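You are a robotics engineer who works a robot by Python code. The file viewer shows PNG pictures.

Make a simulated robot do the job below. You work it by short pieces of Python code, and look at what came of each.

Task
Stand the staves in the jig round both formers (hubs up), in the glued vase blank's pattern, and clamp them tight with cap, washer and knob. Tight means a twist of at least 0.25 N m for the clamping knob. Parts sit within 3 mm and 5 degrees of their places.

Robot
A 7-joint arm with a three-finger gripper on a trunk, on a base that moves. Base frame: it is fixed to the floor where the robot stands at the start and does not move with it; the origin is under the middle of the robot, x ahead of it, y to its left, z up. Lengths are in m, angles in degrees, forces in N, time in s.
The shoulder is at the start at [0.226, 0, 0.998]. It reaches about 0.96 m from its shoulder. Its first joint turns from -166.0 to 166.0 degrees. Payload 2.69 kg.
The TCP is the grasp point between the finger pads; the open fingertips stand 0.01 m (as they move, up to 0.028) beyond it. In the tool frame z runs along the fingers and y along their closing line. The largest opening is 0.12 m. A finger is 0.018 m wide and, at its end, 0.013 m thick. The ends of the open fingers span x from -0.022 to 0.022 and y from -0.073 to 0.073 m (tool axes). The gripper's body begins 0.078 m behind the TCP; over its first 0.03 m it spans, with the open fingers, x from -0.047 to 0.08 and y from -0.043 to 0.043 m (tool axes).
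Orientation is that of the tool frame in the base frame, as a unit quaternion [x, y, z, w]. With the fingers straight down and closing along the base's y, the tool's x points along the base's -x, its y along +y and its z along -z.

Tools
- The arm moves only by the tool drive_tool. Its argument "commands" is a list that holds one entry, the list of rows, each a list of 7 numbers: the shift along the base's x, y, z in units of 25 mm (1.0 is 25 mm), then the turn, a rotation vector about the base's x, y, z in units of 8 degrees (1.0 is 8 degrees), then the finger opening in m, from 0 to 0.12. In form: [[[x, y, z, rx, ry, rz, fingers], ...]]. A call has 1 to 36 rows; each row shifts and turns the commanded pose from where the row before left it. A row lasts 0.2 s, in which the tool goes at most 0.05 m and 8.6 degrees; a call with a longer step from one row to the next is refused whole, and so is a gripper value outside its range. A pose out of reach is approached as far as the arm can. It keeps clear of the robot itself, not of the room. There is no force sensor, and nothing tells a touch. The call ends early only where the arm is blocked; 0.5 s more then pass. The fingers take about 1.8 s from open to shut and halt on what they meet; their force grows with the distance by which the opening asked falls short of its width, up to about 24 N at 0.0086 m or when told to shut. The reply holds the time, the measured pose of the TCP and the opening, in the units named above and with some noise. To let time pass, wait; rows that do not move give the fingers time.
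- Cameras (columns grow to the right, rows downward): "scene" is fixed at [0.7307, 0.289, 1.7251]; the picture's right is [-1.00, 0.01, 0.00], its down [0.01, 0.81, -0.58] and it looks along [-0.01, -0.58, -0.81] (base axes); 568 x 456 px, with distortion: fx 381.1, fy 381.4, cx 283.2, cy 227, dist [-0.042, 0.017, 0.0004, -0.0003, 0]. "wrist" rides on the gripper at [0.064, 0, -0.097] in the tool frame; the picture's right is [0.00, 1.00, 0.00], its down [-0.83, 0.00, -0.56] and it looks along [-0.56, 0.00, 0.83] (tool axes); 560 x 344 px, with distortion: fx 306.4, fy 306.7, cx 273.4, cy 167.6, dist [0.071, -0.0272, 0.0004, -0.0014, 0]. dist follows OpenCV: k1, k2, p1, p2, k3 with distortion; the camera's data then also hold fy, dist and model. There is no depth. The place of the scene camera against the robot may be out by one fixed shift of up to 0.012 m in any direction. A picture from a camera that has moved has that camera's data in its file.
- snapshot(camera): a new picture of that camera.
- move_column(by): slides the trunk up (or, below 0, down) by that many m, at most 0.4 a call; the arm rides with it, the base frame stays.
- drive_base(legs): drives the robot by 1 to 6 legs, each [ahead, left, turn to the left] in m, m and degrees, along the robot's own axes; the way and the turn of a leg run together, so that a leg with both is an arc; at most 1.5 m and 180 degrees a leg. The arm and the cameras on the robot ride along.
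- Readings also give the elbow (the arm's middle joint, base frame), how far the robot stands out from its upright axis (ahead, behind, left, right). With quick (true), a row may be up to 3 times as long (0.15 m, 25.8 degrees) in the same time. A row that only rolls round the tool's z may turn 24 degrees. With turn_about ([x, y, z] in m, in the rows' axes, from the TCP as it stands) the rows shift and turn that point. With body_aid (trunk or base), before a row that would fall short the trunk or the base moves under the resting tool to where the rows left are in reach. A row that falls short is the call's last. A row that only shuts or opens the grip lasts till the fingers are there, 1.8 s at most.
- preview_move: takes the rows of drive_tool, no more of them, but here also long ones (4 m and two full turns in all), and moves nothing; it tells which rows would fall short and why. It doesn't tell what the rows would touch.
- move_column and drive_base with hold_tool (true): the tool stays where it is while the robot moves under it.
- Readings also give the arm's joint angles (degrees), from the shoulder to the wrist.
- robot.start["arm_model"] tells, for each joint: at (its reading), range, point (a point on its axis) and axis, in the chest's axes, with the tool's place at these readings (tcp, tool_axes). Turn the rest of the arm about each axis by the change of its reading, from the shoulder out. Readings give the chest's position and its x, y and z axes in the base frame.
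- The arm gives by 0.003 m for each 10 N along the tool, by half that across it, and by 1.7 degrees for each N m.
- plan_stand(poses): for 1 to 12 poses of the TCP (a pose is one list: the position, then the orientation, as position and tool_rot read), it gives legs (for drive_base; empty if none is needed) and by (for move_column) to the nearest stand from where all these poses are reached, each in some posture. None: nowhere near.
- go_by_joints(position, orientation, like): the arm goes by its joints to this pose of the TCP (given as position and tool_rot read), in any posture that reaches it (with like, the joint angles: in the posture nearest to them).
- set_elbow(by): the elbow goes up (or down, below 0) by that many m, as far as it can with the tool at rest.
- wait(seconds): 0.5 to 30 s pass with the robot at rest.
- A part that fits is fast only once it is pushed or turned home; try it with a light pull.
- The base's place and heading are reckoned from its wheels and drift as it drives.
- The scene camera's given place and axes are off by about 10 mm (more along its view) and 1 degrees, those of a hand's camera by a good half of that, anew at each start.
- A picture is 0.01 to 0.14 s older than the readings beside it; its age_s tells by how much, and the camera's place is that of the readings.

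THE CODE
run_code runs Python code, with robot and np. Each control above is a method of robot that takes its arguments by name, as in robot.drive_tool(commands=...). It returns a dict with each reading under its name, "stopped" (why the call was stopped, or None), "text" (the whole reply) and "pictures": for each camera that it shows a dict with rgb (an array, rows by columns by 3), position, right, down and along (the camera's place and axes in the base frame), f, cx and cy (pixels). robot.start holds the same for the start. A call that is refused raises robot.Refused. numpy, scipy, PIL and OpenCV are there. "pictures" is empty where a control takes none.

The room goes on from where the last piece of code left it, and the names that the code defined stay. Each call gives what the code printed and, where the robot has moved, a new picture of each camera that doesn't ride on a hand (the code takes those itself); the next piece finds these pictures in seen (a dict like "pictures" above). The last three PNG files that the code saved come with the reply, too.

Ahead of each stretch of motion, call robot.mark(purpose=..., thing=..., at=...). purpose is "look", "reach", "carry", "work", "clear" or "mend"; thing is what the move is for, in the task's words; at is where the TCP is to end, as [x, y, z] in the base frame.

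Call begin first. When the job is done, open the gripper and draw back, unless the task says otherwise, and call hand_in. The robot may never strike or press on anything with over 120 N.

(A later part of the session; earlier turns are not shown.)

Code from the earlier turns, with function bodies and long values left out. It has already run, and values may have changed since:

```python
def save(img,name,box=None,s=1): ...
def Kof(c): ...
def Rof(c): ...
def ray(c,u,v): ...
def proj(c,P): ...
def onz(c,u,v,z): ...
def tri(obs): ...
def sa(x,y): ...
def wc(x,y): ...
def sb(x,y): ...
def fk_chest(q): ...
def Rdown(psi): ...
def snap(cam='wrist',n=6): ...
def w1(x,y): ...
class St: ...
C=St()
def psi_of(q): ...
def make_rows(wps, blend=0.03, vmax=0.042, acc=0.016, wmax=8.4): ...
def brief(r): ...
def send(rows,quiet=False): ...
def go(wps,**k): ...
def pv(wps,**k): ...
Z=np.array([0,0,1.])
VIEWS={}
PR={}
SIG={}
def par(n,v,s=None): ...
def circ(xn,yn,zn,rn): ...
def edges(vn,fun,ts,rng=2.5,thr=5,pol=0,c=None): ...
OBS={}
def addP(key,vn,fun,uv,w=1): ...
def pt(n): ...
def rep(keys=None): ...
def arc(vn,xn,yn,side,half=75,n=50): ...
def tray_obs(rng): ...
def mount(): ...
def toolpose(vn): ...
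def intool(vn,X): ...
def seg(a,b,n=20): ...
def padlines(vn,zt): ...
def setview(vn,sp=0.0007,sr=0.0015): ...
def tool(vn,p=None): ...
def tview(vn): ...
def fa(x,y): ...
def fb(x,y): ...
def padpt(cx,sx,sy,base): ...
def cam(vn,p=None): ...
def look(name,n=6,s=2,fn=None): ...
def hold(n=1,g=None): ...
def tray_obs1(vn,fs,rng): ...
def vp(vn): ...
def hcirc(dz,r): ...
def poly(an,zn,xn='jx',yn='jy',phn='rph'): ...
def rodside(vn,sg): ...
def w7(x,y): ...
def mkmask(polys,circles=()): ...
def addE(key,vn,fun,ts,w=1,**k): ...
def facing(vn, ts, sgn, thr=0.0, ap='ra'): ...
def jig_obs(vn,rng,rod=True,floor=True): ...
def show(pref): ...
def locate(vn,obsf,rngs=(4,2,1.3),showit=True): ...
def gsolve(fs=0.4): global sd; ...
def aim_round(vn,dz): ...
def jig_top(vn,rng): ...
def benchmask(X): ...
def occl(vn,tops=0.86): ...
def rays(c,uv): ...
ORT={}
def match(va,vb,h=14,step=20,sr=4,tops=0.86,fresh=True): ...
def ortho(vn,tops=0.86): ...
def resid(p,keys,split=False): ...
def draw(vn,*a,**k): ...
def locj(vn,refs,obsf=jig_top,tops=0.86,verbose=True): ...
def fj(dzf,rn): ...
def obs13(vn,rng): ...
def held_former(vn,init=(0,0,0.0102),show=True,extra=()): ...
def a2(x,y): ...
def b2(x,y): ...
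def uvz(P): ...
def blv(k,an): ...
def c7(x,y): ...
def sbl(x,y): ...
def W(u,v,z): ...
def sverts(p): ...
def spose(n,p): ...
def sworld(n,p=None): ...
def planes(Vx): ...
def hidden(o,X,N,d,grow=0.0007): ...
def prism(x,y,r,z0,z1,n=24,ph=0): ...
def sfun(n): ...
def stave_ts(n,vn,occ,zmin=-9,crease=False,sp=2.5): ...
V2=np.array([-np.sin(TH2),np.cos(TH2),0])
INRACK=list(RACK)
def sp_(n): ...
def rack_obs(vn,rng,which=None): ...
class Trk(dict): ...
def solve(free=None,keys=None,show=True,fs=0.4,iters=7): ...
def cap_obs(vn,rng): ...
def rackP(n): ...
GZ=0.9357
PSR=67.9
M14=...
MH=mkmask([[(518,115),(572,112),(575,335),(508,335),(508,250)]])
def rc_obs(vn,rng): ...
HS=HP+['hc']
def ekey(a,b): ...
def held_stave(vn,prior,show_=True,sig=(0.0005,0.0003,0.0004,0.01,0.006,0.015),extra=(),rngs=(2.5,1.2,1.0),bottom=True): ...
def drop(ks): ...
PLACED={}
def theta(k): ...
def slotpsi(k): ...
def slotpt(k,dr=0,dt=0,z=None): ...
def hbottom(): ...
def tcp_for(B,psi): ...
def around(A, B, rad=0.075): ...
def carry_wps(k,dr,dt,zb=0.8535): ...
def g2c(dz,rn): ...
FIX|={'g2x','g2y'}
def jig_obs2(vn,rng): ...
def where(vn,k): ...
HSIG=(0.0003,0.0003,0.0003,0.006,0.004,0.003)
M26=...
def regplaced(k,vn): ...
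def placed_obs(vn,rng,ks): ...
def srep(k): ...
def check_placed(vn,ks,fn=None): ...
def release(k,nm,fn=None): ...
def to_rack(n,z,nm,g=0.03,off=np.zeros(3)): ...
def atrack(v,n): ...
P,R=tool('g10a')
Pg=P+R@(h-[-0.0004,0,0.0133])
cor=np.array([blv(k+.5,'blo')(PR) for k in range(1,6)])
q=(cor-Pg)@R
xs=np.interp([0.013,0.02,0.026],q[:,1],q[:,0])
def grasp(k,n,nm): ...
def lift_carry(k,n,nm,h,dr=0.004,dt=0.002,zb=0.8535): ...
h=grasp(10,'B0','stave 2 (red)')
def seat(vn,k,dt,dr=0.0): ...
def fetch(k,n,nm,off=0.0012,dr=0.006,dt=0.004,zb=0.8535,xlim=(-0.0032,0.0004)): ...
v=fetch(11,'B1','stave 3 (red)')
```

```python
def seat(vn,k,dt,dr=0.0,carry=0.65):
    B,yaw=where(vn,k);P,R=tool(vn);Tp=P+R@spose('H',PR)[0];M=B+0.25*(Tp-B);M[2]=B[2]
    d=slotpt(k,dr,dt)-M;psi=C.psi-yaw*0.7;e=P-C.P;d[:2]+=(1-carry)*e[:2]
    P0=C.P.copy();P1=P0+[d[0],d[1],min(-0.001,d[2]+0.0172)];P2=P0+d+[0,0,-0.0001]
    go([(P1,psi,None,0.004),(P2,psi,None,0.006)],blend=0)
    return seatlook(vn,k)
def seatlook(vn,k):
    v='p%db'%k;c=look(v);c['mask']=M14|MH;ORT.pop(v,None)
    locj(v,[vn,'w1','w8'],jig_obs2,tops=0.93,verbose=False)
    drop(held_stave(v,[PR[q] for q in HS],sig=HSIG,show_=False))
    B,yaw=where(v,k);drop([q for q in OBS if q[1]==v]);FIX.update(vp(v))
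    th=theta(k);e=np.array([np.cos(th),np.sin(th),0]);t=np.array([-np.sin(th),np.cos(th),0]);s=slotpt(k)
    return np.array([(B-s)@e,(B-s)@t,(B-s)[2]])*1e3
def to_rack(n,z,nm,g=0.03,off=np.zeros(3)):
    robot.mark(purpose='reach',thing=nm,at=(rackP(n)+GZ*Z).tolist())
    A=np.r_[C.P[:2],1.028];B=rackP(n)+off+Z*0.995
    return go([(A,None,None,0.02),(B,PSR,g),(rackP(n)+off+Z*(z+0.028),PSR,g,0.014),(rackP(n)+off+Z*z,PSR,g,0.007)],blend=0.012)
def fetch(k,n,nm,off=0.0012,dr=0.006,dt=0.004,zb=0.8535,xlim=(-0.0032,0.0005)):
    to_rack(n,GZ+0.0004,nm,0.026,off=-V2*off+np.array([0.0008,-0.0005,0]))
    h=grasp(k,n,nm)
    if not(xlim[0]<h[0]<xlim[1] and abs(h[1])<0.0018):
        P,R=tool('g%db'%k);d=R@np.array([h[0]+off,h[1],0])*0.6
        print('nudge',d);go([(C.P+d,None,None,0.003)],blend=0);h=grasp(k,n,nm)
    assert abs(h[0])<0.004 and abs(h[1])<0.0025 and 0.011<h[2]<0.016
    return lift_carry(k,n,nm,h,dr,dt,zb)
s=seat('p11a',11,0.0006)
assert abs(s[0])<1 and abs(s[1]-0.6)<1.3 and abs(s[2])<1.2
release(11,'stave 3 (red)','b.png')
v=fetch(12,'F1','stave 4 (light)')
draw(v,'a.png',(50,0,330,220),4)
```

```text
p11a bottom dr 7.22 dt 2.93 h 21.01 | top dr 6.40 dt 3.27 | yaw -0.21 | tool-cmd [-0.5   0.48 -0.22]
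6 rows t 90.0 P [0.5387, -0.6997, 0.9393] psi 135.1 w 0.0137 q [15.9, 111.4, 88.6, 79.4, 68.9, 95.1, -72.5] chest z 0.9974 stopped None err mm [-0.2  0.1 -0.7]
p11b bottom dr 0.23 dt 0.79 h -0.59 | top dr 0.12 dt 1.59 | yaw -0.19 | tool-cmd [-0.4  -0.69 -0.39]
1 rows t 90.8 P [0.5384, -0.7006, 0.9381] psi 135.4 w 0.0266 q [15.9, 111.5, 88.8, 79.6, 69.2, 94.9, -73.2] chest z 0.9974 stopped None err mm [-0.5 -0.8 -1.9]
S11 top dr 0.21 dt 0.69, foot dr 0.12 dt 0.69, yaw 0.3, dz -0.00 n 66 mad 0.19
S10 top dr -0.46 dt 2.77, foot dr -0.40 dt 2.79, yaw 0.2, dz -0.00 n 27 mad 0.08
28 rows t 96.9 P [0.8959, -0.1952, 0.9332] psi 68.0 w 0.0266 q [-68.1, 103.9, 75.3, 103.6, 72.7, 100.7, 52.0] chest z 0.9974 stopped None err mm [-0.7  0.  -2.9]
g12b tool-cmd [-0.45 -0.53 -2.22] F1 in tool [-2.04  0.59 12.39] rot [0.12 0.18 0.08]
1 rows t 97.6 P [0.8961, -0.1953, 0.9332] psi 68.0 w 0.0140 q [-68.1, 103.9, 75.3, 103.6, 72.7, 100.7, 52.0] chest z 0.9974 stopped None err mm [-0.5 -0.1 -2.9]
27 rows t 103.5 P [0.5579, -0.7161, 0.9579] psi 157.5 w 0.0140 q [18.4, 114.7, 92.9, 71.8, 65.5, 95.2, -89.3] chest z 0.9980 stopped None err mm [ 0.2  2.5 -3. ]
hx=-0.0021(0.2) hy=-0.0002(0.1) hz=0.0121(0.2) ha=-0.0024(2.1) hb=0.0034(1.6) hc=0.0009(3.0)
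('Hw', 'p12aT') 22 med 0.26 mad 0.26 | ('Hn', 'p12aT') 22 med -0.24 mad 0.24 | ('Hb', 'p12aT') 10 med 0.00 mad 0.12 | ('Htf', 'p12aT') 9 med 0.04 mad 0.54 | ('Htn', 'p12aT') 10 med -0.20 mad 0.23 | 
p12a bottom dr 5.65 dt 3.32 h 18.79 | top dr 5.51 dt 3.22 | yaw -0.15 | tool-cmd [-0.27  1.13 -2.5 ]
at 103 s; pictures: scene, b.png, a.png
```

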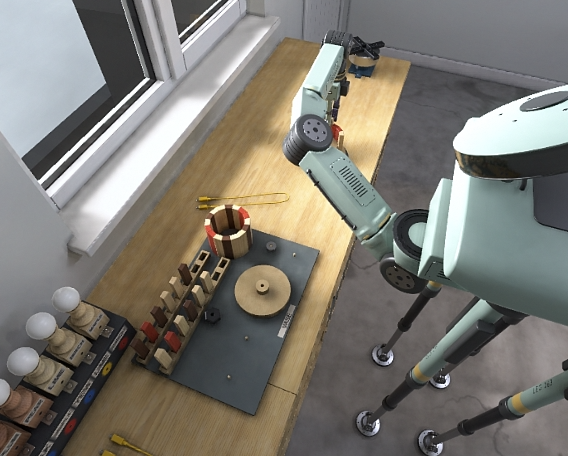

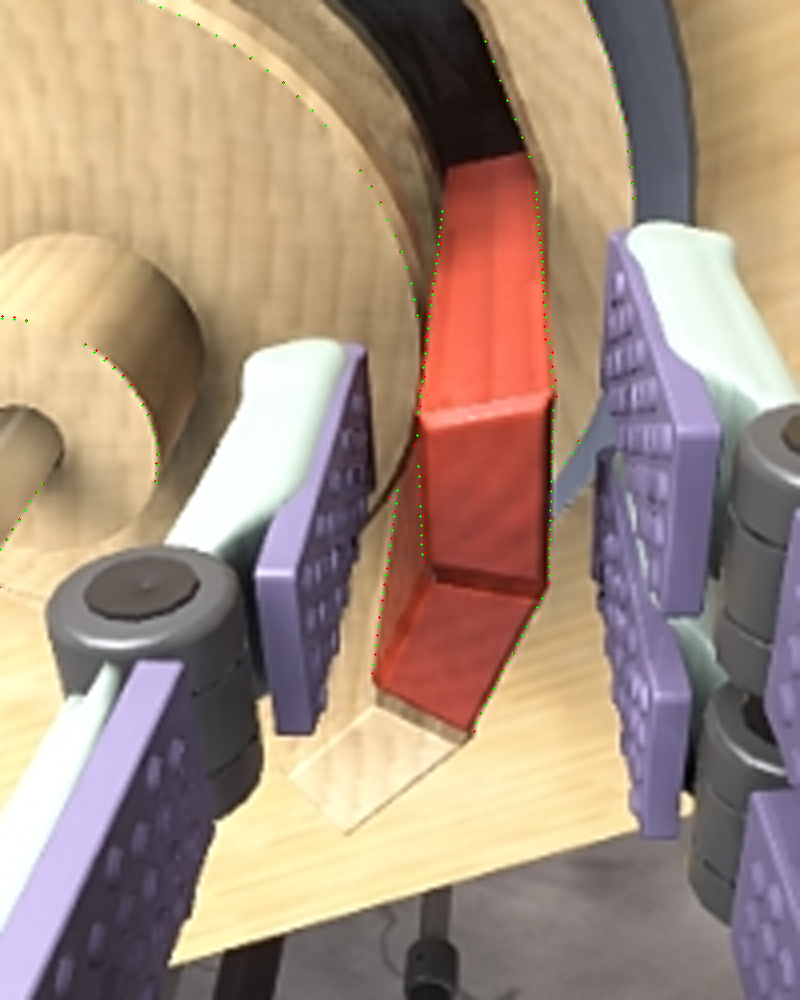

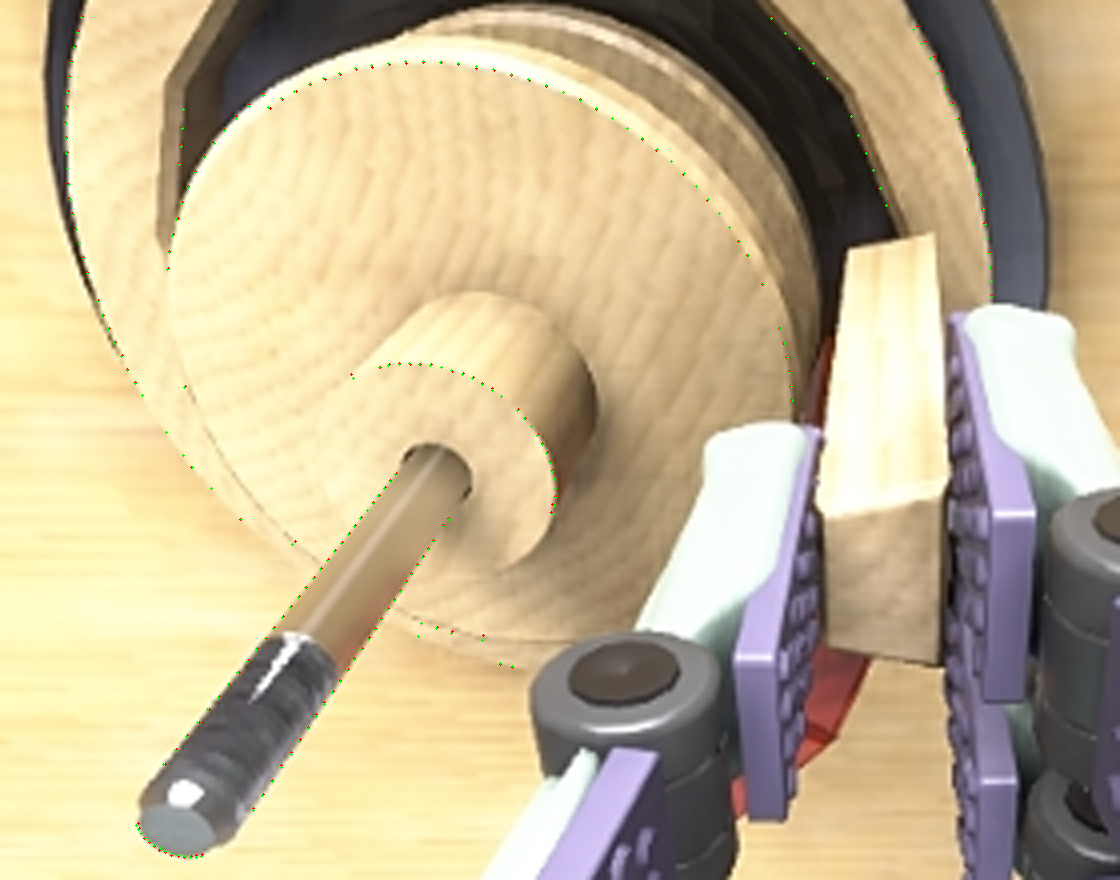

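```python
C.P[2]-=0.0022
def release(k,nm,fn=None):
    robot.mark(purpose='clear',thing=nm,at=[C.P[0],C.P[1],1.02])
    send(hold(1,0.026))
    v='p%dc'%k;c=look(v);c['mask']=M26;b='p%db'%k
    regplaced(k,b)
    P,R=tool(b);c['Pt']=P;c['Rt']=R
    locj(v,[b],jig_obs2,tops=0.93,verbose=False)
    check_placed(v,[k],fn);print('tool-cmd',((tool(v)[0]-C.P)*1e3).round(2))
    drop([q for q in OBS if q[1]==v]);FIX.update(vp(v))
s=seat('p12a',12,0.0004)
assert abs(s[0])<1 and abs(s[1]-0.4)<1.3 and abs(s[2])<1.2
release(12,'stave 4 (light)','b.png')
v=fetch(13,'B2','stave 5 (dark)',zb=0.8545)
draw(v,'a.png',(50,0,330,220),4)
```

```text
p12a bottom dr 5.65 dt 3.32 h 18.79 | top dr 5.51 dt 3.22 | yaw -0.15 | tool-cmd [-0.27  1.13 -2.5 ]
5 rows t 104.8 P [0.5567, -0.7112, 0.941] psi 157.4 w 0.0140 q [16.8, 111.3, 89.9, 75.2, 69.3, 95.6, -91.6] chest z 0.9991 stopped None err mm [-0.3  0.7  1.2]
p12b bottom dr 0.05 dt 0.81 h 1.03 | top dr -0.04 dt 0.87 | yaw -0.19 | tool-cmd [0.22 0.53 0.92]
1 rows t 105.6 P [0.5567, -0.7113, 0.941] psi 157.5 w 0.0265 q [16.8, 111.3, 89.9, 75.2, 69.3, 95.6, -91.6] chest z 0.9991 stopped None err mm [-0.3  0.6  1.2]
S12 top dr 0.02 dt 2.05, foot dr 0.15 dt 2.01, yaw 0.7, dz -0.00 n 74 mad 0.11
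tool-cmd [0.2  0.39 0.84]
30 rows t 112.1 P [0.9698, -0.1798, 0.9373] psi 68.2 w 0.0265 q [-62.3, 105.6, 80.4, 87.2, 74.5, 100.0, 63.2] chest z 0.9990 stopped None err mm [0.5 0.8 1.2]
g13b tool-cmd [1.16 0.59 0.84] B2 in tool [-0.79  1.26 15.44] rot [-0.17  0.27  0.35]
1 rows t 112.8 P [0.9697, -0.1798, 0.9371] psi 67.7 w 0.0139 q [-62.3, 105.6, 80.4, 87.2, 74.5, 100.0, 63.6] chest z 0.9989 stopped None err mm [0.4 0.8 1. ]
27 rows t 118.7 P [0.5793, -0.7198, 0.966] psi -179.9 w 0.0139 q [17.9, 114.1, 91.8, 68.6, 66.5, 97.2, -108.7] chest z 0.9981 stopped None err mm [-0.4  1.   1.1]
hx=-0.0009(0.1) hy=-0.0003(0.1) hz=0.0152(0.2) ha=-0.0116(2.2) hb=-0.0012(1.6) hc=0.0006(2.9)
('Hw', 'p13aT') 21 med 0.16 mad 0.16 | ('Hn', 'p13aT') 21 med -0.10 mad 0.23 | ('Hb', 'p13aT') 10 med 0.00 mad 0.12 | ('Htf', 'p13aT') 10 med 0.18 mad 0.18 | ('Htn', 'p13aT') 10 med 0.23 mad 0.23 | 
p13a bottom dr 5.67 dt 2.92 h 23.67 | top dr 4.83 dt 3.55 | yaw -0.12 | tool-cmd [-0.29  1.48  1.37]
at 119 s; pictures: scene, b.png, a.png
```

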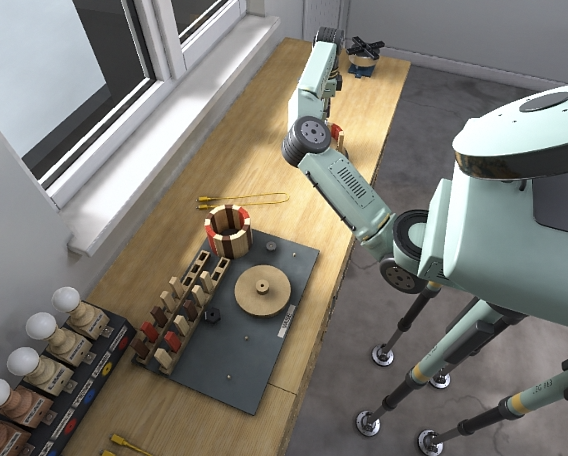

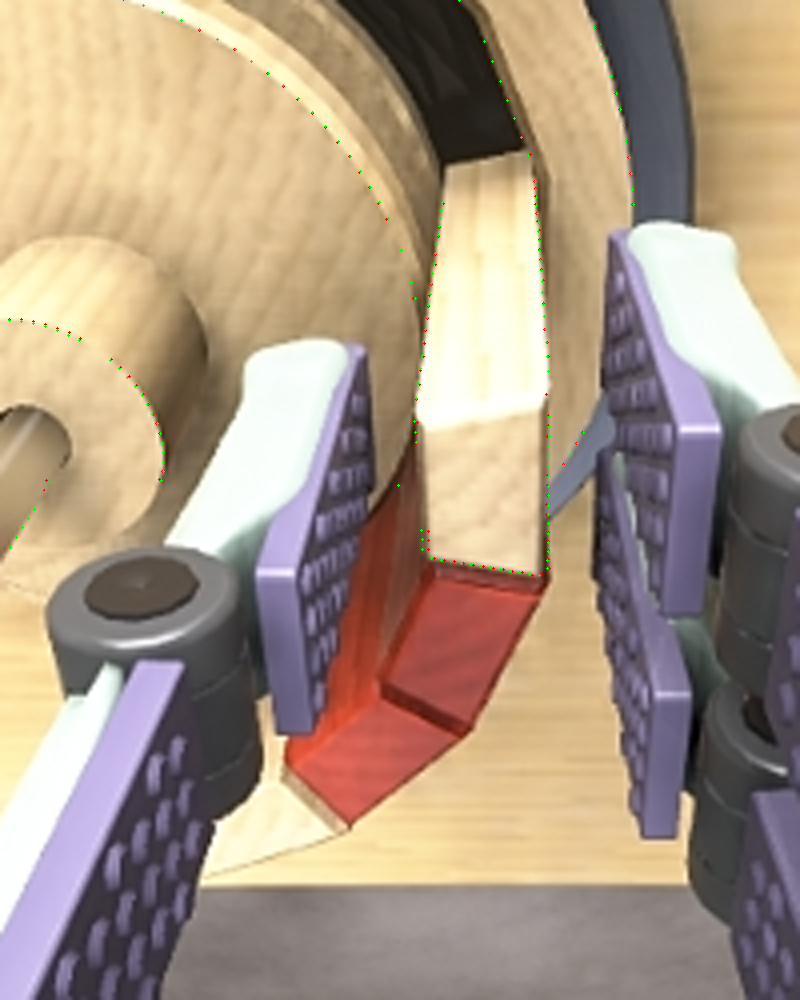

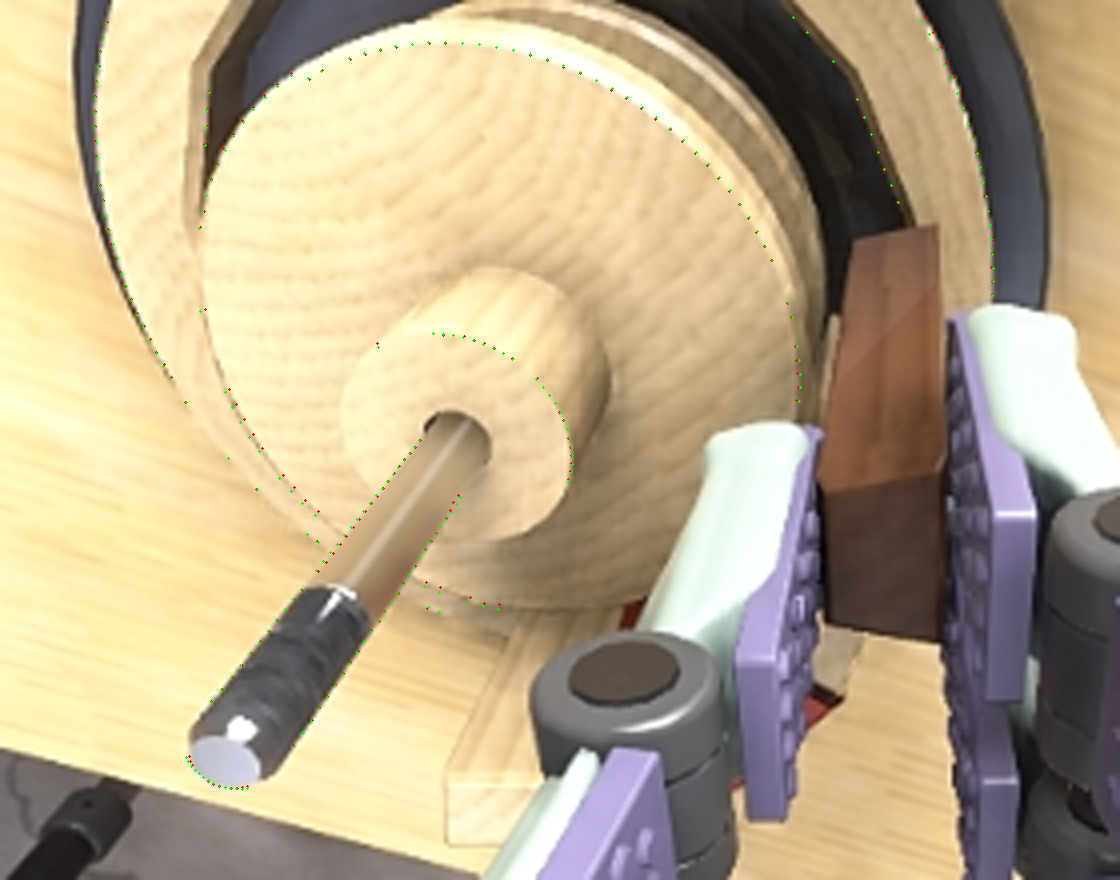

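```python
C.P[2]+=0.0010
def check_placed(vn,ks,fn=None):
    k=ks[0];n=PLACED[k];f=sfun(n);m=VIEWS[vn]['mask']
    for rng in(2.5,1.3,1.0):
        addE('Qw',vn,f,ekey(4,8)+np.linspace(0.05,0.75,22),rng=rng,thr=5)
        addE('Qn',vn,f,ekey(5,9)+np.linspace(0.05,0.95,22),rng=rng,thr=5)
        addE('Qb',vn,f,ekey(8,9)+np.linspace(0.15,0.75,10),rng=rng,thr=5)
        addE('Qtf',vn,f,ekey(2,3)+np.linspace(0.12,0.88,10),rng=rng,thr=5)
        addE('Qtn',vn,f,ekey(0,1)+np.linspace(0.12,0.88,10),rng=min(rng,1.5),thr=5,w=0.6)
        o=[q for q in OBS if q[1]==vn and q[0][0]=='Q'];solve([n+'.'+q for q in 'xycab'],o,show=False,fs=rng/3)
    if fn: draw(vn,fn,(150,20,350,270),4)
    print(srep(k),[ '%.2f'%np.median(x) for x in resid(PR,o,True) if len(x)]);drop(o)
for k in(9,10,11,12):
    n=PLACED[k]
    for q in 'xycab': PR[n+'.'+q]=SIG[n+'.'+q][0]
    check_placed('p%dc'%k,[k],'b.png' if k==12 else None)
```

```text
S9 top dr -0.02 dt 1.14, foot dr 0.16 dt 0.97, yaw 1.2, dz -0.00 ['-0.12', '0.29', '0.03', '-0.14', '0.01']
S10 top dr -0.46 dt 1.79, foot dr -0.16 dt 1.61, yaw 0.3, dz -0.00 ['-0.11', '0.28', '0.02', '0.33', '0.18']
S11 top dr 0.41 dt 1.57, foot dr 0.23 dt 1.00, yaw 1.0, dz -0.00 ['-0.14', '0.06', '-0.08', '-0.30', '-0.12']
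S12 top dr -0.06 dt 1.73, foot dr -0.04 dt 1.16, yaw 0.0, dz -0.00 ['0.05', '-0.08', '-0.13', '-0.09', '-0.64']
at 119 s; pictures: b.png
```

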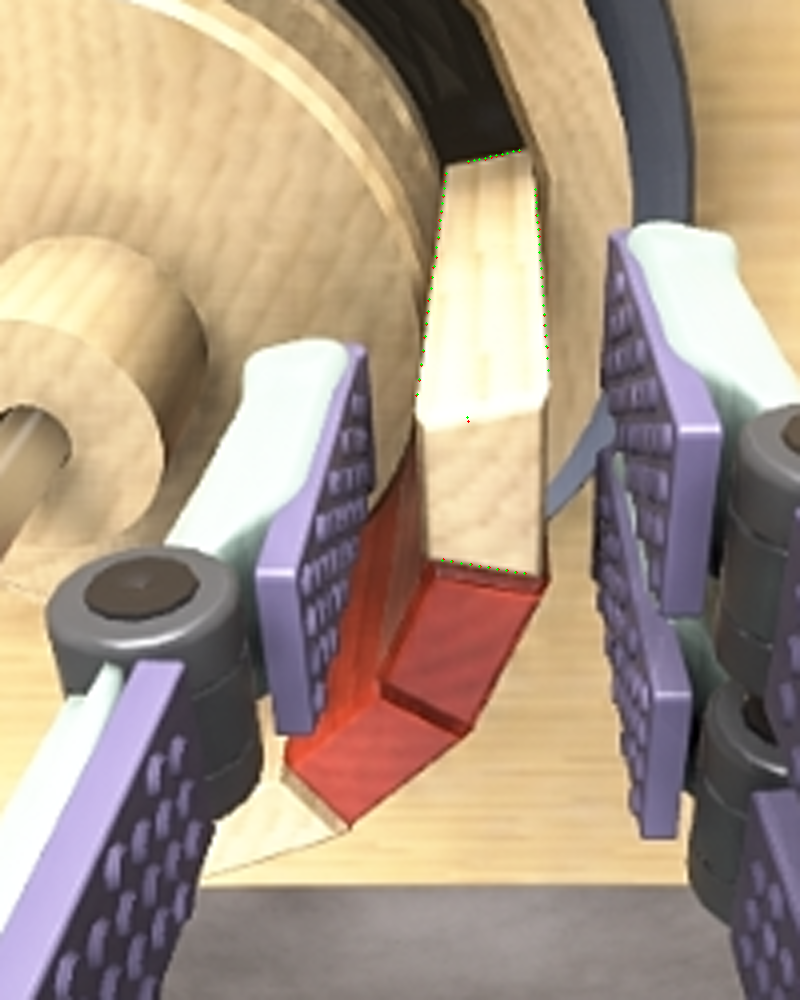

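```python
def place(k,dt,nm,fn='b.png'):
    s=seat('p%da'%k,k,dt)
    if s[2]>1.3 and abs(s[0])<1 and s[2]<3:
        go([(C.P+[0,0,-s[2]*1e-3],None,None,0.003)],blend=0);s=seatlook('p%da'%k,k)
    assert abs(s[0])<1.1 and abs(s[1]-dt*1e3)<1.4 and abs(s[2])<1.5,s
    release(k,nm,fn)
place(13,0.0003,'stave 5 (dark)')
v=fetch(14,'F2','stave 6 (light)',zb=0.8545)
draw(v,'a.png',(50,0,330,220),4)
```

```text
p13a bottom dr 5.67 dt 2.92 h 23.67 | top dr 4.83 dt 3.55 | yaw -0.12 | tool-cmd [-0.29  1.48  1.37]
6 rows t 120.2 P [0.5769, -0.7152, 0.9421] psi 180.0 w 0.0139 q [16.4, 112.8, 92.4, 72.3, 67.2, 94.8, -110.3] chest z 0.9981 stopped None err mm [ 0.1 -0.4 -0.1]
p13b bottom dr 1.37 dt 1.08 h -0.25 | top dr 0.32 dt 1.64 | yaw -0.14 | tool-cmd [ 0.66 -0.18  0.15]
Traceback (most recent call last):
  File "code57", line 8, in <module>
    place(13,0.0003,'stave 5 (dark)')
    ~~~~~^^^^^^^^^^^^^^^^^^^^^^^^^^^^
  File "code57", line 6, in place
    assert abs(s[0])<1.1 and abs(s[1]-dt*1e3)<1.4 and abs(s[2])<1.5,s
           ^^^^^^^^^^^^^^^^^^^^^^^^^^^^^^^^^^^^^^^^^^^^^^^^^^^^^^^^
AssertionError: [ 1.3651  1.0809 -0.2495]
at 120 s; pictures: scene
```

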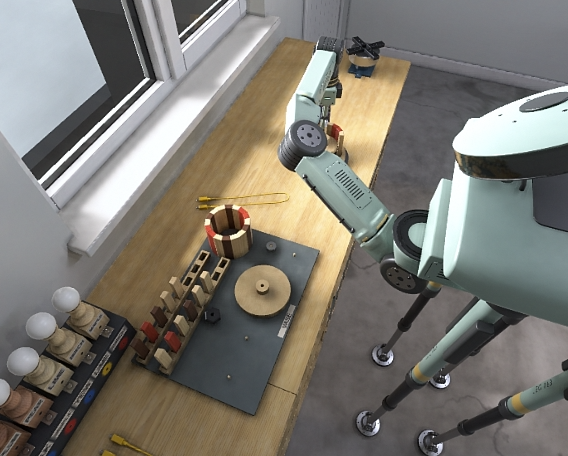

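```python
ks=held_stave('p13b',[PR[q] for q in HS],sig=HSIG);draw('p13bT','a.png',(220,30,330,200),6);drop(ks)
jig_obs2('p13b',1.2);draw('p13b','b.png',(50,0,330,240),4);rep([q for q in OBS if q[1]=='p13b']);drop([q for q in OBS if q[1]=='p13b'])
```

```text
hx=-0.0008(0.1) hy=-0.0006(0.1) hz=0.0150(0.3) ha=-0.0169(2.8) hb=0.0006(1.6) hc=0.0002(3.0)
('Hw', 'p13bT') 16 med 0.62 mad 0.81 | ('Hn', 'p13bT') 16 med -0.04 mad 0.17 | ('Hb', 'p13bT') 9 med 0.00 mad 0.00 | ('Htf', 'p13bT') 5 med 0.29 mad 0.54 | ('Htn', 'p13bT') 10 med 0.07 mad 0.08 | 
('Jbore', 'p13b') 10 med 0.07 mad 0.07 | ('Jbore2', 'p13b') 3 med -0.08 mad 0.15 | ('Jout', 'p13b') 42 med -0.05 mad 0.17 | ('G2top', 'p13b') 36 med -0.07 mad 0.07 | ('G2disc', 'p13b') 15 med -0.02 mad 0.13 | ('G2hub', 'p13b') 23 med 0.13 mad 0.13 | ('Jrod1', 'p13b') 27 med 0.04 mad 0.04 | ('Jrod-1', 'p13b') 29 med -0.18 mad 0.18 | ('Jtip', 'p13b') 14 med 0.26 mad 0.26 |
at 120 s; pictures: a.png, b.png
```

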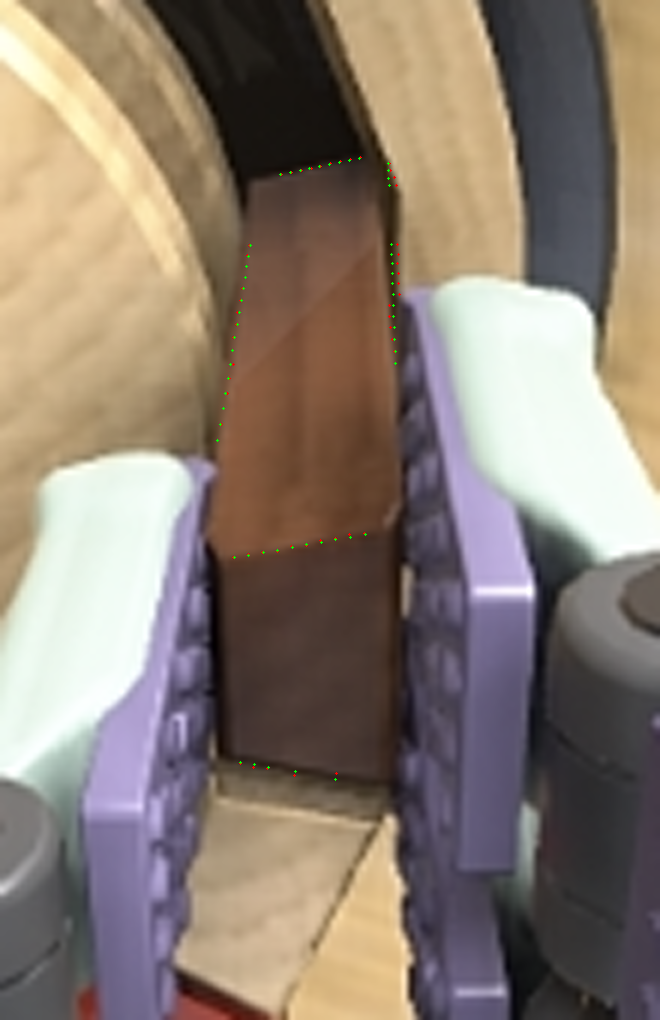

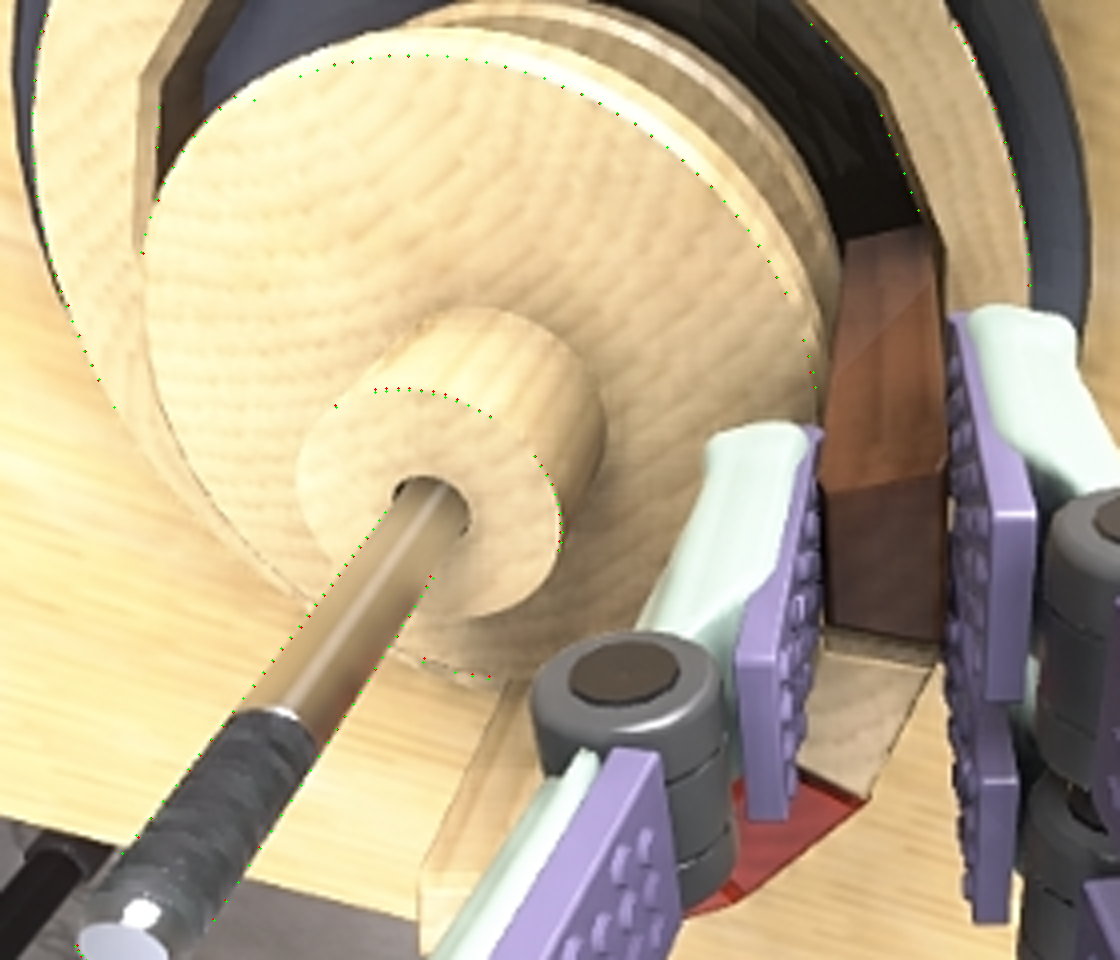

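```python
PR['ha']=-0.004;PR['hy']=-0.0003
def place(k,dt,nm,fn='b.png'):
    s=seat('p%da'%k,k,dt-0.0005)
    if s[2]>1.3 and abs(s[0])<1.6 and s[2]<3:
        go([(C.P+[0,0,-s[2]*1e-3],None,None,0.003)],blend=0);s=seatlook('p%da'%k,k)
    assert abs(s[0])<1.6 and abs(s[1]-dt*1e3)<1.4 and abs(s[2])<1.5,s
    release(k,nm,fn)
release(13,'stave 5 (dark)','b.png')
v=fetch(14,'F2','stave 6 (light)',zb=0.8545)
draw(v,'a.png',(50,0,330,220),4)
```

```text
1 rows t 121.0 P [0.5769, -0.7152, 0.9421] psi -180.0 w 0.0263 q [16.6, 113.0, 92.6, 72.5, 67.5, 94.8, -110.5] chest z 0.9981 stopped None err mm [ 0.1 -0.4 -0.1]
S13 top dr 0.18 dt 0.67, foot dr -0.02 dt 1.55, yaw 0.5, dz -0.00 ['-0.14', '0.23', '0.26', '0.11']
tool-cmd [ 0.81 -0.31  0.19]
29 rows t 127.2 P [0.9144, -0.1555, 0.9354] psi 68.2 w 0.0263 q [-71.5, 104.2, 76.0, 100.4, 73.0, 100.7, 58.4] chest z 0.9979 stopped None err mm [ 2.3  1.8 -0.7]
g14b tool-cmd [ 2.    1.66 -0.72] F2 in tool [ 0.73  1.96 13.89] rot [-0.23  0.22  0.35]
nudge [-0.0015 -0.0006  0.    ]
1 rows t 127.6 P [0.9123, -0.1568, 0.9346] psi 68.2 w 0.0263 q [-71.5, 104.2, 75.9, 100.6, 72.9, 100.6, 58.2] chest z 0.9979 stopped None err mm [ 1.7  1.1 -1.5]
g14b tool-cmd [ 2.41  1.21 -0.79] F2 in tool [-0.69  1.34 13.82] rot [-0.24  0.18  0.34]
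1 rows t 128.6 P [0.9123, -0.1569, 0.9346] psi 67.7 w 0.0139 q [-71.4, 104.2, 75.9, 100.6, 73.0, 100.7, 58.6] chest z 0.9979 stopped None err mm [ 1.7  1.  -1.5]
27 rows t 134.4 P [0.6038, -0.7114, 0.9636] psi -157.4 w 0.0139 q [15.2, 113.1, 90.6, 69.1, 67.9, 97.7, -129.3] chest z 0.9985 stopped None err mm [1.8 3.  0.3]
hx=-0.0009(0.1) hy=-0.0002(0.1) hz=0.0138(0.2) ha=-0.0111(2.0) hb=-0.0094(1.6) hc=0.0006(2.9)
('Hw', 'p14aT') 22 med 0.13 mad 0.13 | ('Hn', 'p14aT') 22 med -0.11 mad 0.11 | ('Hb', 'p14aT') 10 med -0.19 mad 0.19 | ('Htf', 'p14aT') 10 med 0.02 mad 0.36 | ('Htn', 'p14aT') 10 med 0.07 mad 0.08 | 
p14a bottom dr 5.65 dt 5.09 h 22.21 | top dr 4.89 dt 6.32 | yaw -0.13 | tool-cmd [1.79 2.43 0.11]
at 134 s; pictures: scene, b.png, a.png
```

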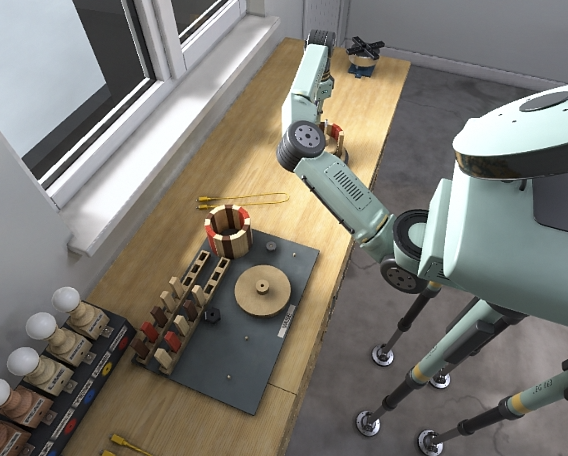

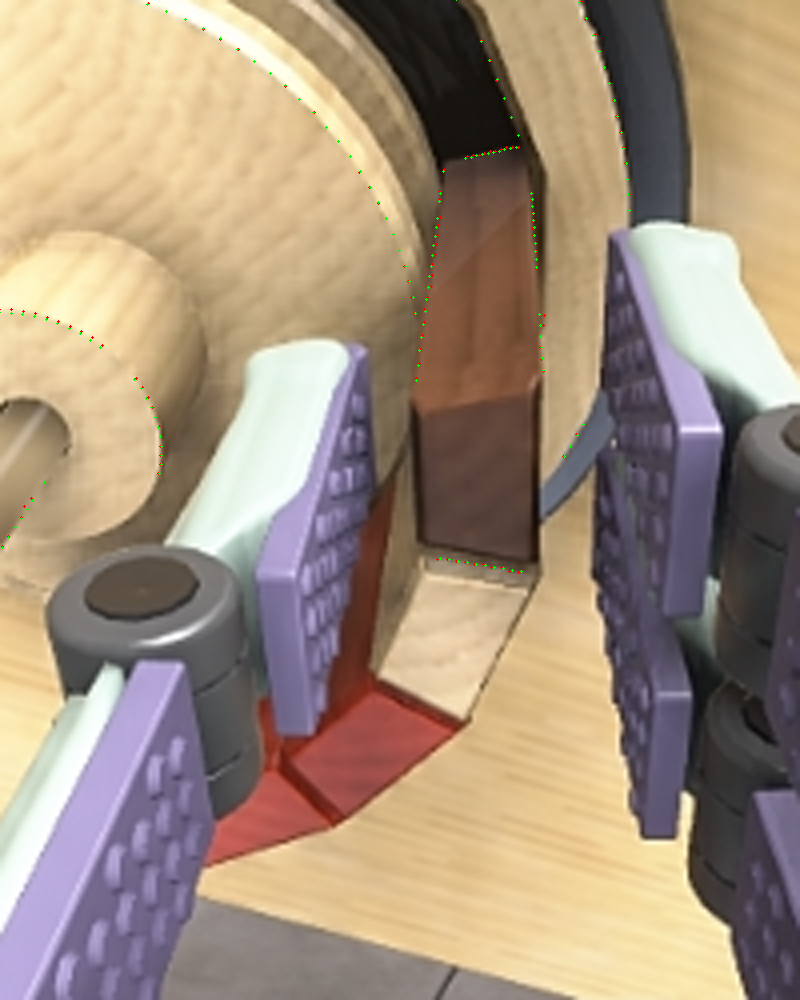

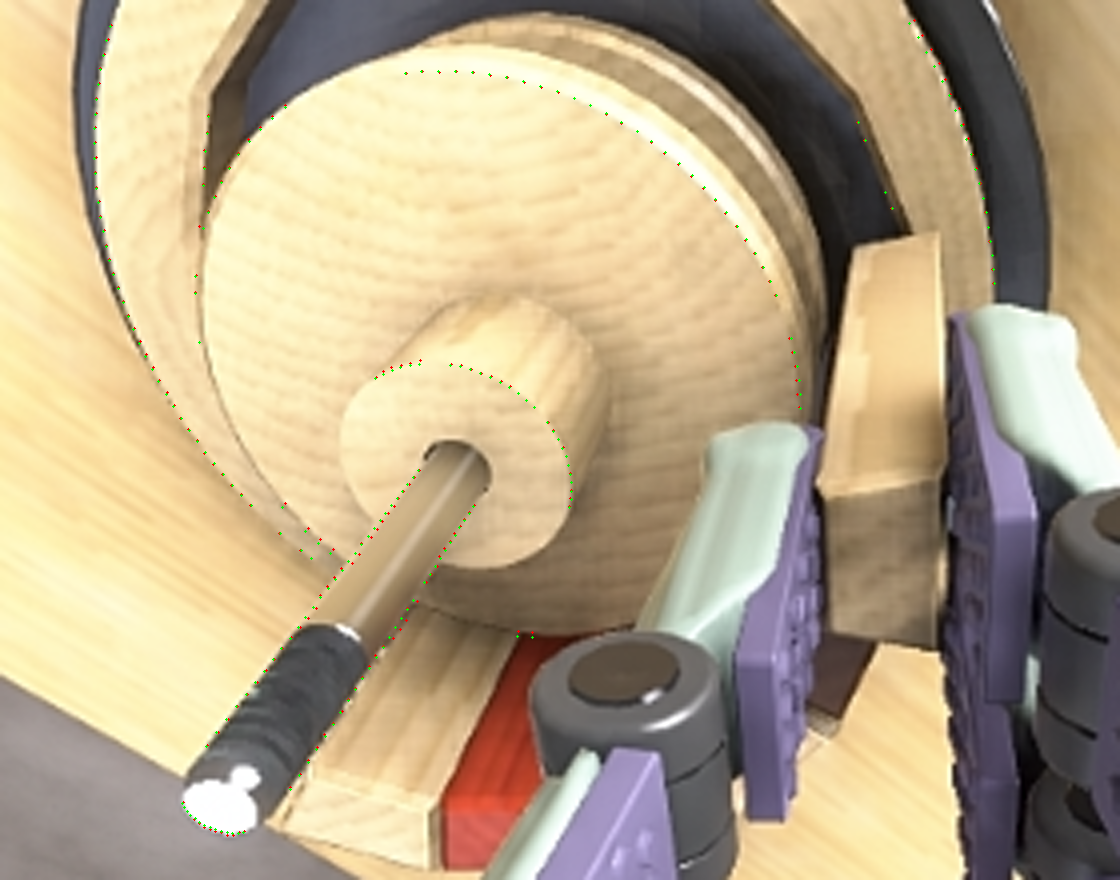

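```python
def sync(v,g=0.7): C.P=C.P+g*(tool(v)[0]-C.P)
def seat(vn,k,dt,dr=0.0):
    B,yaw=where(vn,k);P,R=tool(vn);Tp=P+R@spose('H',PR)[0];M=B+0.3*(Tp-B);M[2]=B[2]
    sync(vn,0.75)
    d=slotpt(k,dr,dt)-M;psi=C.psi-yaw*0.7;d+=P-C.P
    P0=C.P.copy();P1=P0+[d[0],d[1],min(-0.001,d[2]+0.0174)];P2=P0+d+[0,0,-0.0001]
    go([(P1,psi,None,0.004),(P2,psi,None,0.006)],blend=0)
    return seatlook(vn,k)
def fetch(k,n,nm,off=0.0012,dr=0.006,dt=0.004,zb=0.8545,xlim=(-0.0034,0.0005)):
    to_rack(n,GZ,nm,0.026,off=-V2*off)
    h=grasp(k,n,nm)
    if not(xlim[0]<h[0]<xlim[1] and abs(h[1])<0.002):
        P,R=tool('g%db'%k);d=R@np.array([h[0]+off,h[1],0])*0.8
        print('nudge',d);go([(C.P+d,None,None,0.003)],blend=0);h=grasp(k,n,nm)
    assert abs(h[0])<0.004 and abs(h[1])<0.0025 and 0.0105<h[2]<0.0165
    sync('g%db'%k,0.5)
    return lift_carry(k,n,nm,h,dr,dt,zb)
place(14,0.0006,'stave 6 (light)')
v=fetch(15,'F3','stave 7 (light)')
draw(v,'a.png',(50,0,330,220),4)
```

```text
p14a bottom dr 5.65 dt 5.09 h 22.21 | top dr 4.89 dt 6.32 | yaw -0.13 | tool-cmd [1.79 2.43 0.11]
6 rows t 136.0 P [0.5959, -0.7101, 0.9408] psi -157.4 w 0.0139 q [14.5, 111.8, 91.3, 72.5, 68.5, 95.4, -131.4] chest z 0.9985 stopped None err mm [-0.9 -1.1 -0.3]
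code27:20: RuntimeWarning: overflow encountered in cast
  uv=proj(c,X.reshape(-1,3)).reshape(*GX.shape,2).astype(np.float32)
p14b bottom dr 0.49 dt -1.16 h 0.23 | top dr 0.01 dt -0.02 | yaw -0.11 | tool-cmd [-0.66 -0.88  0.37]
Traceback (most recent call last):
  File "code60", line 19, in <module>
    place(14,0.0006,'stave 6 (light)')
    ~~~~~^^^^^^^^^^^^^^^^^^^^^^^^^^^^^
  File "code59", line 7, in place
    assert abs(s[0])<1.6 and abs(s[1]-dt*1e3)<1.4 and abs(s[2])<1.5,s
           ^^^^^^^^^^^^^^^^^^^^^^^^^^^^^^^^^^^^^^^^^^^^^^^^^^^^^^^^
AssertionError: [ 0.4865 -1.1619  0.2267]
at 136 s; pictures: scene
```

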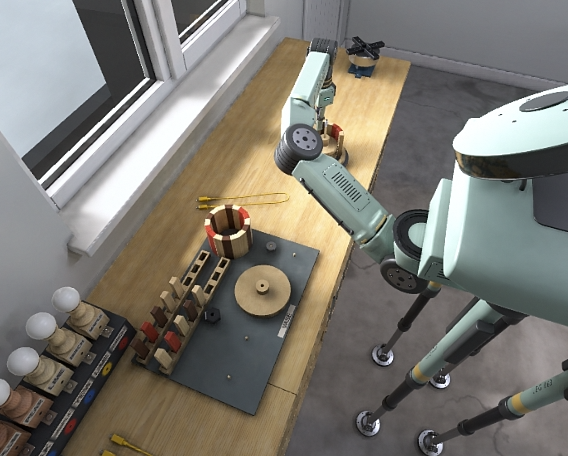

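```python
def drawring(vn,fn,box=(50,0,330,300),s=3.5,ks=None):
    ex=[]
    for k in (ks if ks is not None else range(16)):
        P=slotpt(k,0,0,PR['jz']+0.095);R=Rdown(np.degrees(theta(k))-90).as_matrix();Vx=P+sverts(PR)[:4]@R.T
        ex+=[seg(Vx[i],Vx[(i+1)%4],10) for i in range(4)]
    img=VIEWS[vn]['rgb'];draw(vn,fn,box,s,ex,False)
drawring('p14b','a.png',(100,40,330,320),4,ks=range(9,15))
```

```text
at 136 s; pictures: a.png
```

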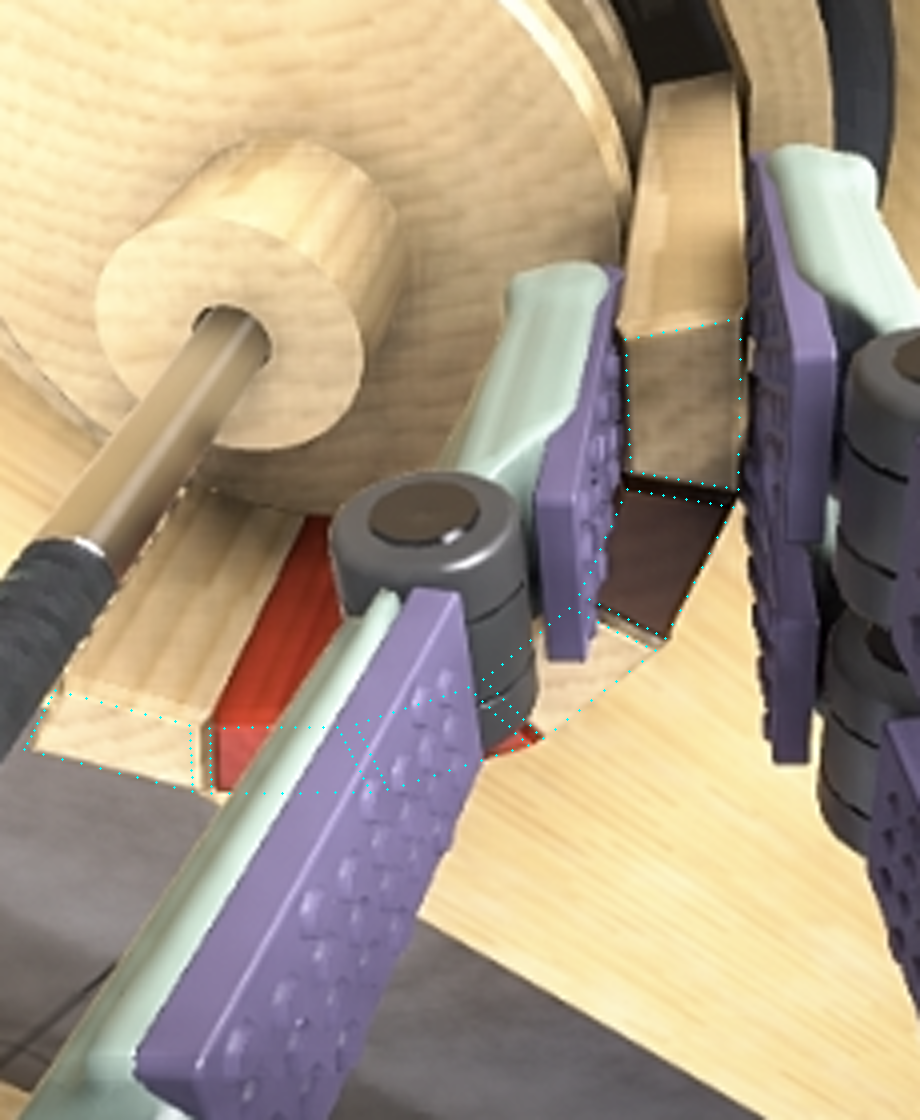

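```python
import warnings;warnings.filterwarnings('ignore')
def place(k,dt,nm,fn='b.png'):
    s=seat('p%da'%k,k,dt)
    if s[2]>1.3 and abs(s[0])<1.6 and s[2]<3:
        go([(C.P+[0,0,-s[2]*1e-3],None,None,0.003)],blend=0);s=seatlook('p%da'%k,k)
    assert abs(s[0])<1.6 and abs(s[1]-dt*1e3)<1.5 and abs(s[2])<1.5,s
    release(k,nm,None);sync('p%dc'%k,0.5)
    if fn: drawring('p%dc'%k,fn,(30,30,330,330),3,ks=list(PLACED))
release(14,'stave 6 (light)');sync('p14c',0.5)
v=fetch(15,'F3','stave 7 (light)')
place(15,0.0,'stave 7 (light)')
```

```text
1 rows t 137.0 P [0.5958, -0.7101, 0.9406] psi -157.4 w 0.0263 q [14.5, 111.8, 91.3, 72.5, 68.5, 95.4, -131.4] chest z 0.9985 stopped None err mm [-1.  -1.1 -0.5]
S14 top dr 0.43 dt -0.71, foot dr 0.54 dt -1.04, yaw 1.0, dz -0.00 ['-0.09', '0.06', '-0.08', '-0.14', '-0.11']
tool-cmd [-0.66 -0.93  0.08]
30 rows t 143.4 P [0.9273, -0.1191, 0.9364] psi 68.1 w 0.0263 q [-74.5, 106.0, 78.5, 97.6, 72.3, 98.8, 64.7] chest z 0.9986 stopped None err mm [ 0.5 -0.3  0.7]
g15b tool-cmd [ 0.77 -1.04 -0.77] F3 in tool [-2.16  0.88 13.43] rot [-0.14  0.12  0.27]
1 rows t 144.2 P [0.9265, -0.1205, 0.9352] psi 68.1 w 0.0140 q [-74.4, 106.0, 78.5, 97.6, 72.3, 98.8, 64.5] chest z 0.9985 stopped None err mm [-0.7 -1.2 -0.1]
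29 rows t 150.4 P [0.6216, -0.6989, 0.9622] psi -134.8 w 0.0140 q [12.2, 113.4, 90.4, 71.2, 67.4, 97.1, -150.9] chest z 0.9989 stopped None err mm [ 0.3 -0.  -0.7]
hx=-0.0029(0.2) hy=-0.0001(0.1) hz=0.0128(0.2) ha=-0.0100(2.4) hb=0.0005(1.7) hc=0.0008(3.0)
('Hw', 'p15aT') 22 med 0.25 mad 0.26 | ('Hn', 'p15aT') 21 med -0.13 mad 0.25 | ('Hb', 'p15aT') 8 med -0.01 mad 0.12 | ('Htf', 'p15aT') 10 med 0.38 mad 0.38 | ('Htn', 'p15aT') 9 med 0.05 mad 0.05 | 
p15a bottom dr 7.66 dt 1.90 h 22.12 | top dr 6.91 dt 2.05 | yaw -0.02 | tool-cmd [-0.59 -1.12 -0.54]
p15a bottom dr 7.66 dt 1.90 h 22.12 | top dr 6.91 dt 2.05 | yaw -0.02 | tool-cmd [-0.59 -1.12 -0.54]
6 rows t 151.9 P [0.6132, -0.6963, 0.941] psi -134.8 w 0.0140 q [11.1, 112.2, 91.0, 75.0, 68.0, 94.8, -153.0] chest z 0.9989 stopped None err mm [-0.9 -0.2  0.8]
p15b bottom dr -0.40 dt -0.55 h 0.38 | top dr -1.41 dt -0.41 | yaw -0.06 | tool-cmd [-0.85  0.12  0.35]
1 rows t 152.7 P [0.6133, -0.6963, 0.9412] psi -134.8 w 0.0264 q [11.1, 112.2, 91.0, 75.0, 68.0, 94.8, -153.0] chest z 0.9989 stopped None err mm [-0.8 -0.2  1. ]
S15 top dr -0.87 dt 0.11, foot dr -0.70 dt -0.21, yaw 0.2, dz -0.00 ['-0.00', '0.01', '-0.08', '-0.02', '0.01']
tool-cmd [-0.75  0.19  0.5 ]
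at 153 s; pictures: scene, b.png
```

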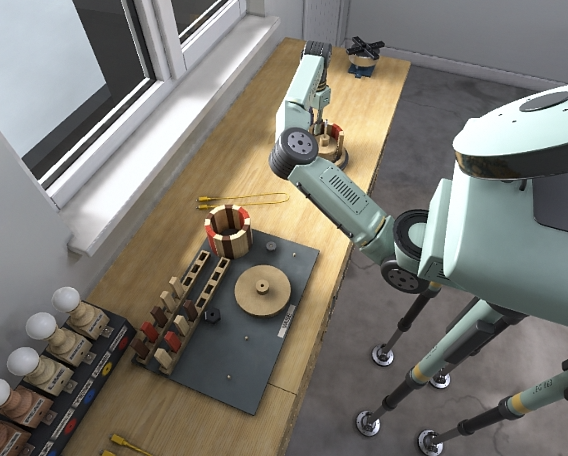

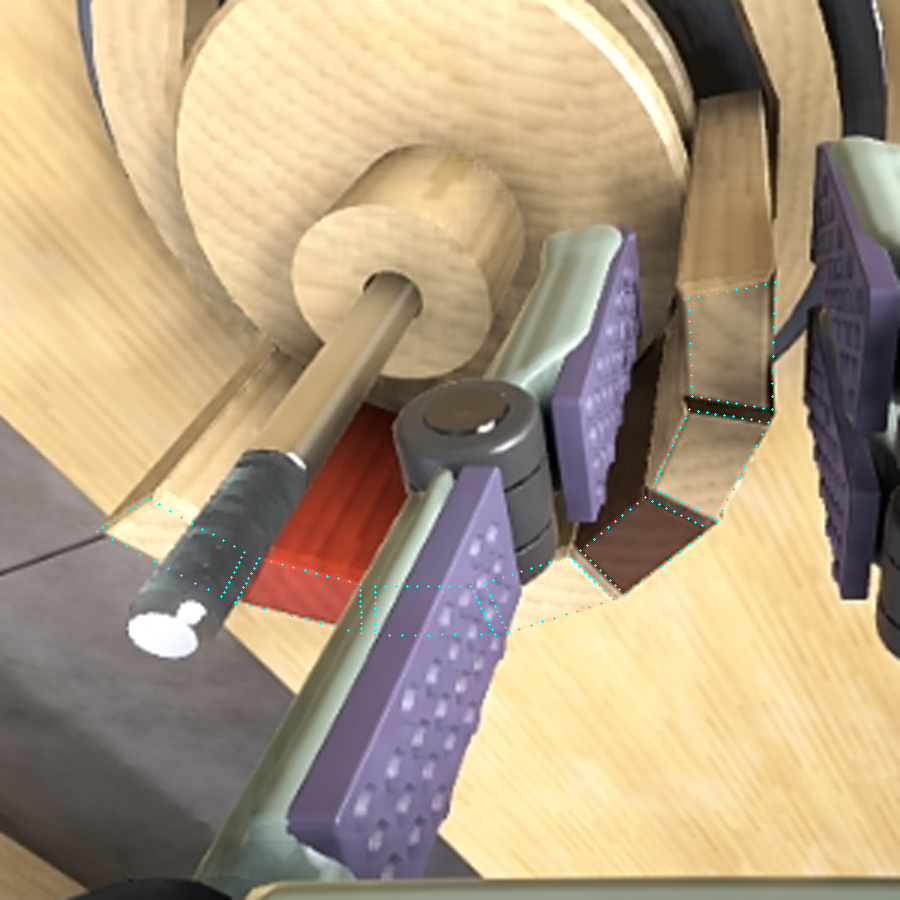

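```python
def pick(k,n,nm,off=0.0012,xlim=(-0.0034,0.0005)):
    to_rack(n,GZ,nm,0.026,off=-V2*off)
    h=grasp(k,n,nm)
    if not(xlim[0]<h[0]<xlim[1] and abs(h[1])<0.002):
        P,R=tool('g%db'%k);d=R@np.array([h[0]+off,h[1],0])*0.8
        print('nudge',d);go([(C.P+d,None,None,0.003)],blend=0);h=grasp(k,n,nm)
    assert abs(h[0])<0.004 and abs(h[1])<0.0025 and 0.0105<h[2]<0.0165
    sync('g%db'%k,0.5);return h
h=pick(0,'F4','stave 8 (dark)')
for kk,x in zip(HS,[h[0],-0.0002,h[2],-0.003,0,0]): PR[kk]=x
w_=carry_wps(0,0.006,0.004,0.8545);print(w_)
rows=make_rows(w_,blend=0.012)[0];print(len(rows))
rows2=rows+[[-0.22,-0.06,-0.2,0,0,0,0.026],[0,0,-0.7,0,0,0,0.026]]
print(robot.preview_move(commands=[rows2[:36]])['text'])
```

```text
32 rows t 159.4 P [0.9421, -0.0823, 0.9372] psi 68.2 w 0.0264 q [-75.9, 103.3, 76.7, 93.5, 75.6, 101.9, 70.0] chest z 0.9988 stopped None err mm [-0.2 -1.5  1.5]
g0b tool-cmd [ 0.65 -1.13  0.79] F4 in tool [-1.98  0.56 14.99] rot [-0.13 -0.05  0.44]
[(array([ 0.9426, -0.0814,  1.043 ]), None, None, 0.03), (array([ 0.6314, -0.678 ,  1.043 ]), np.float64(247.65000869669313), None), (array([ 0.6314, -0.678 ,  0.9645]), np.float64(247.65000869669313), None, 0.016)]
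32
every row is in reach
at 159 s; pictures: scene
```

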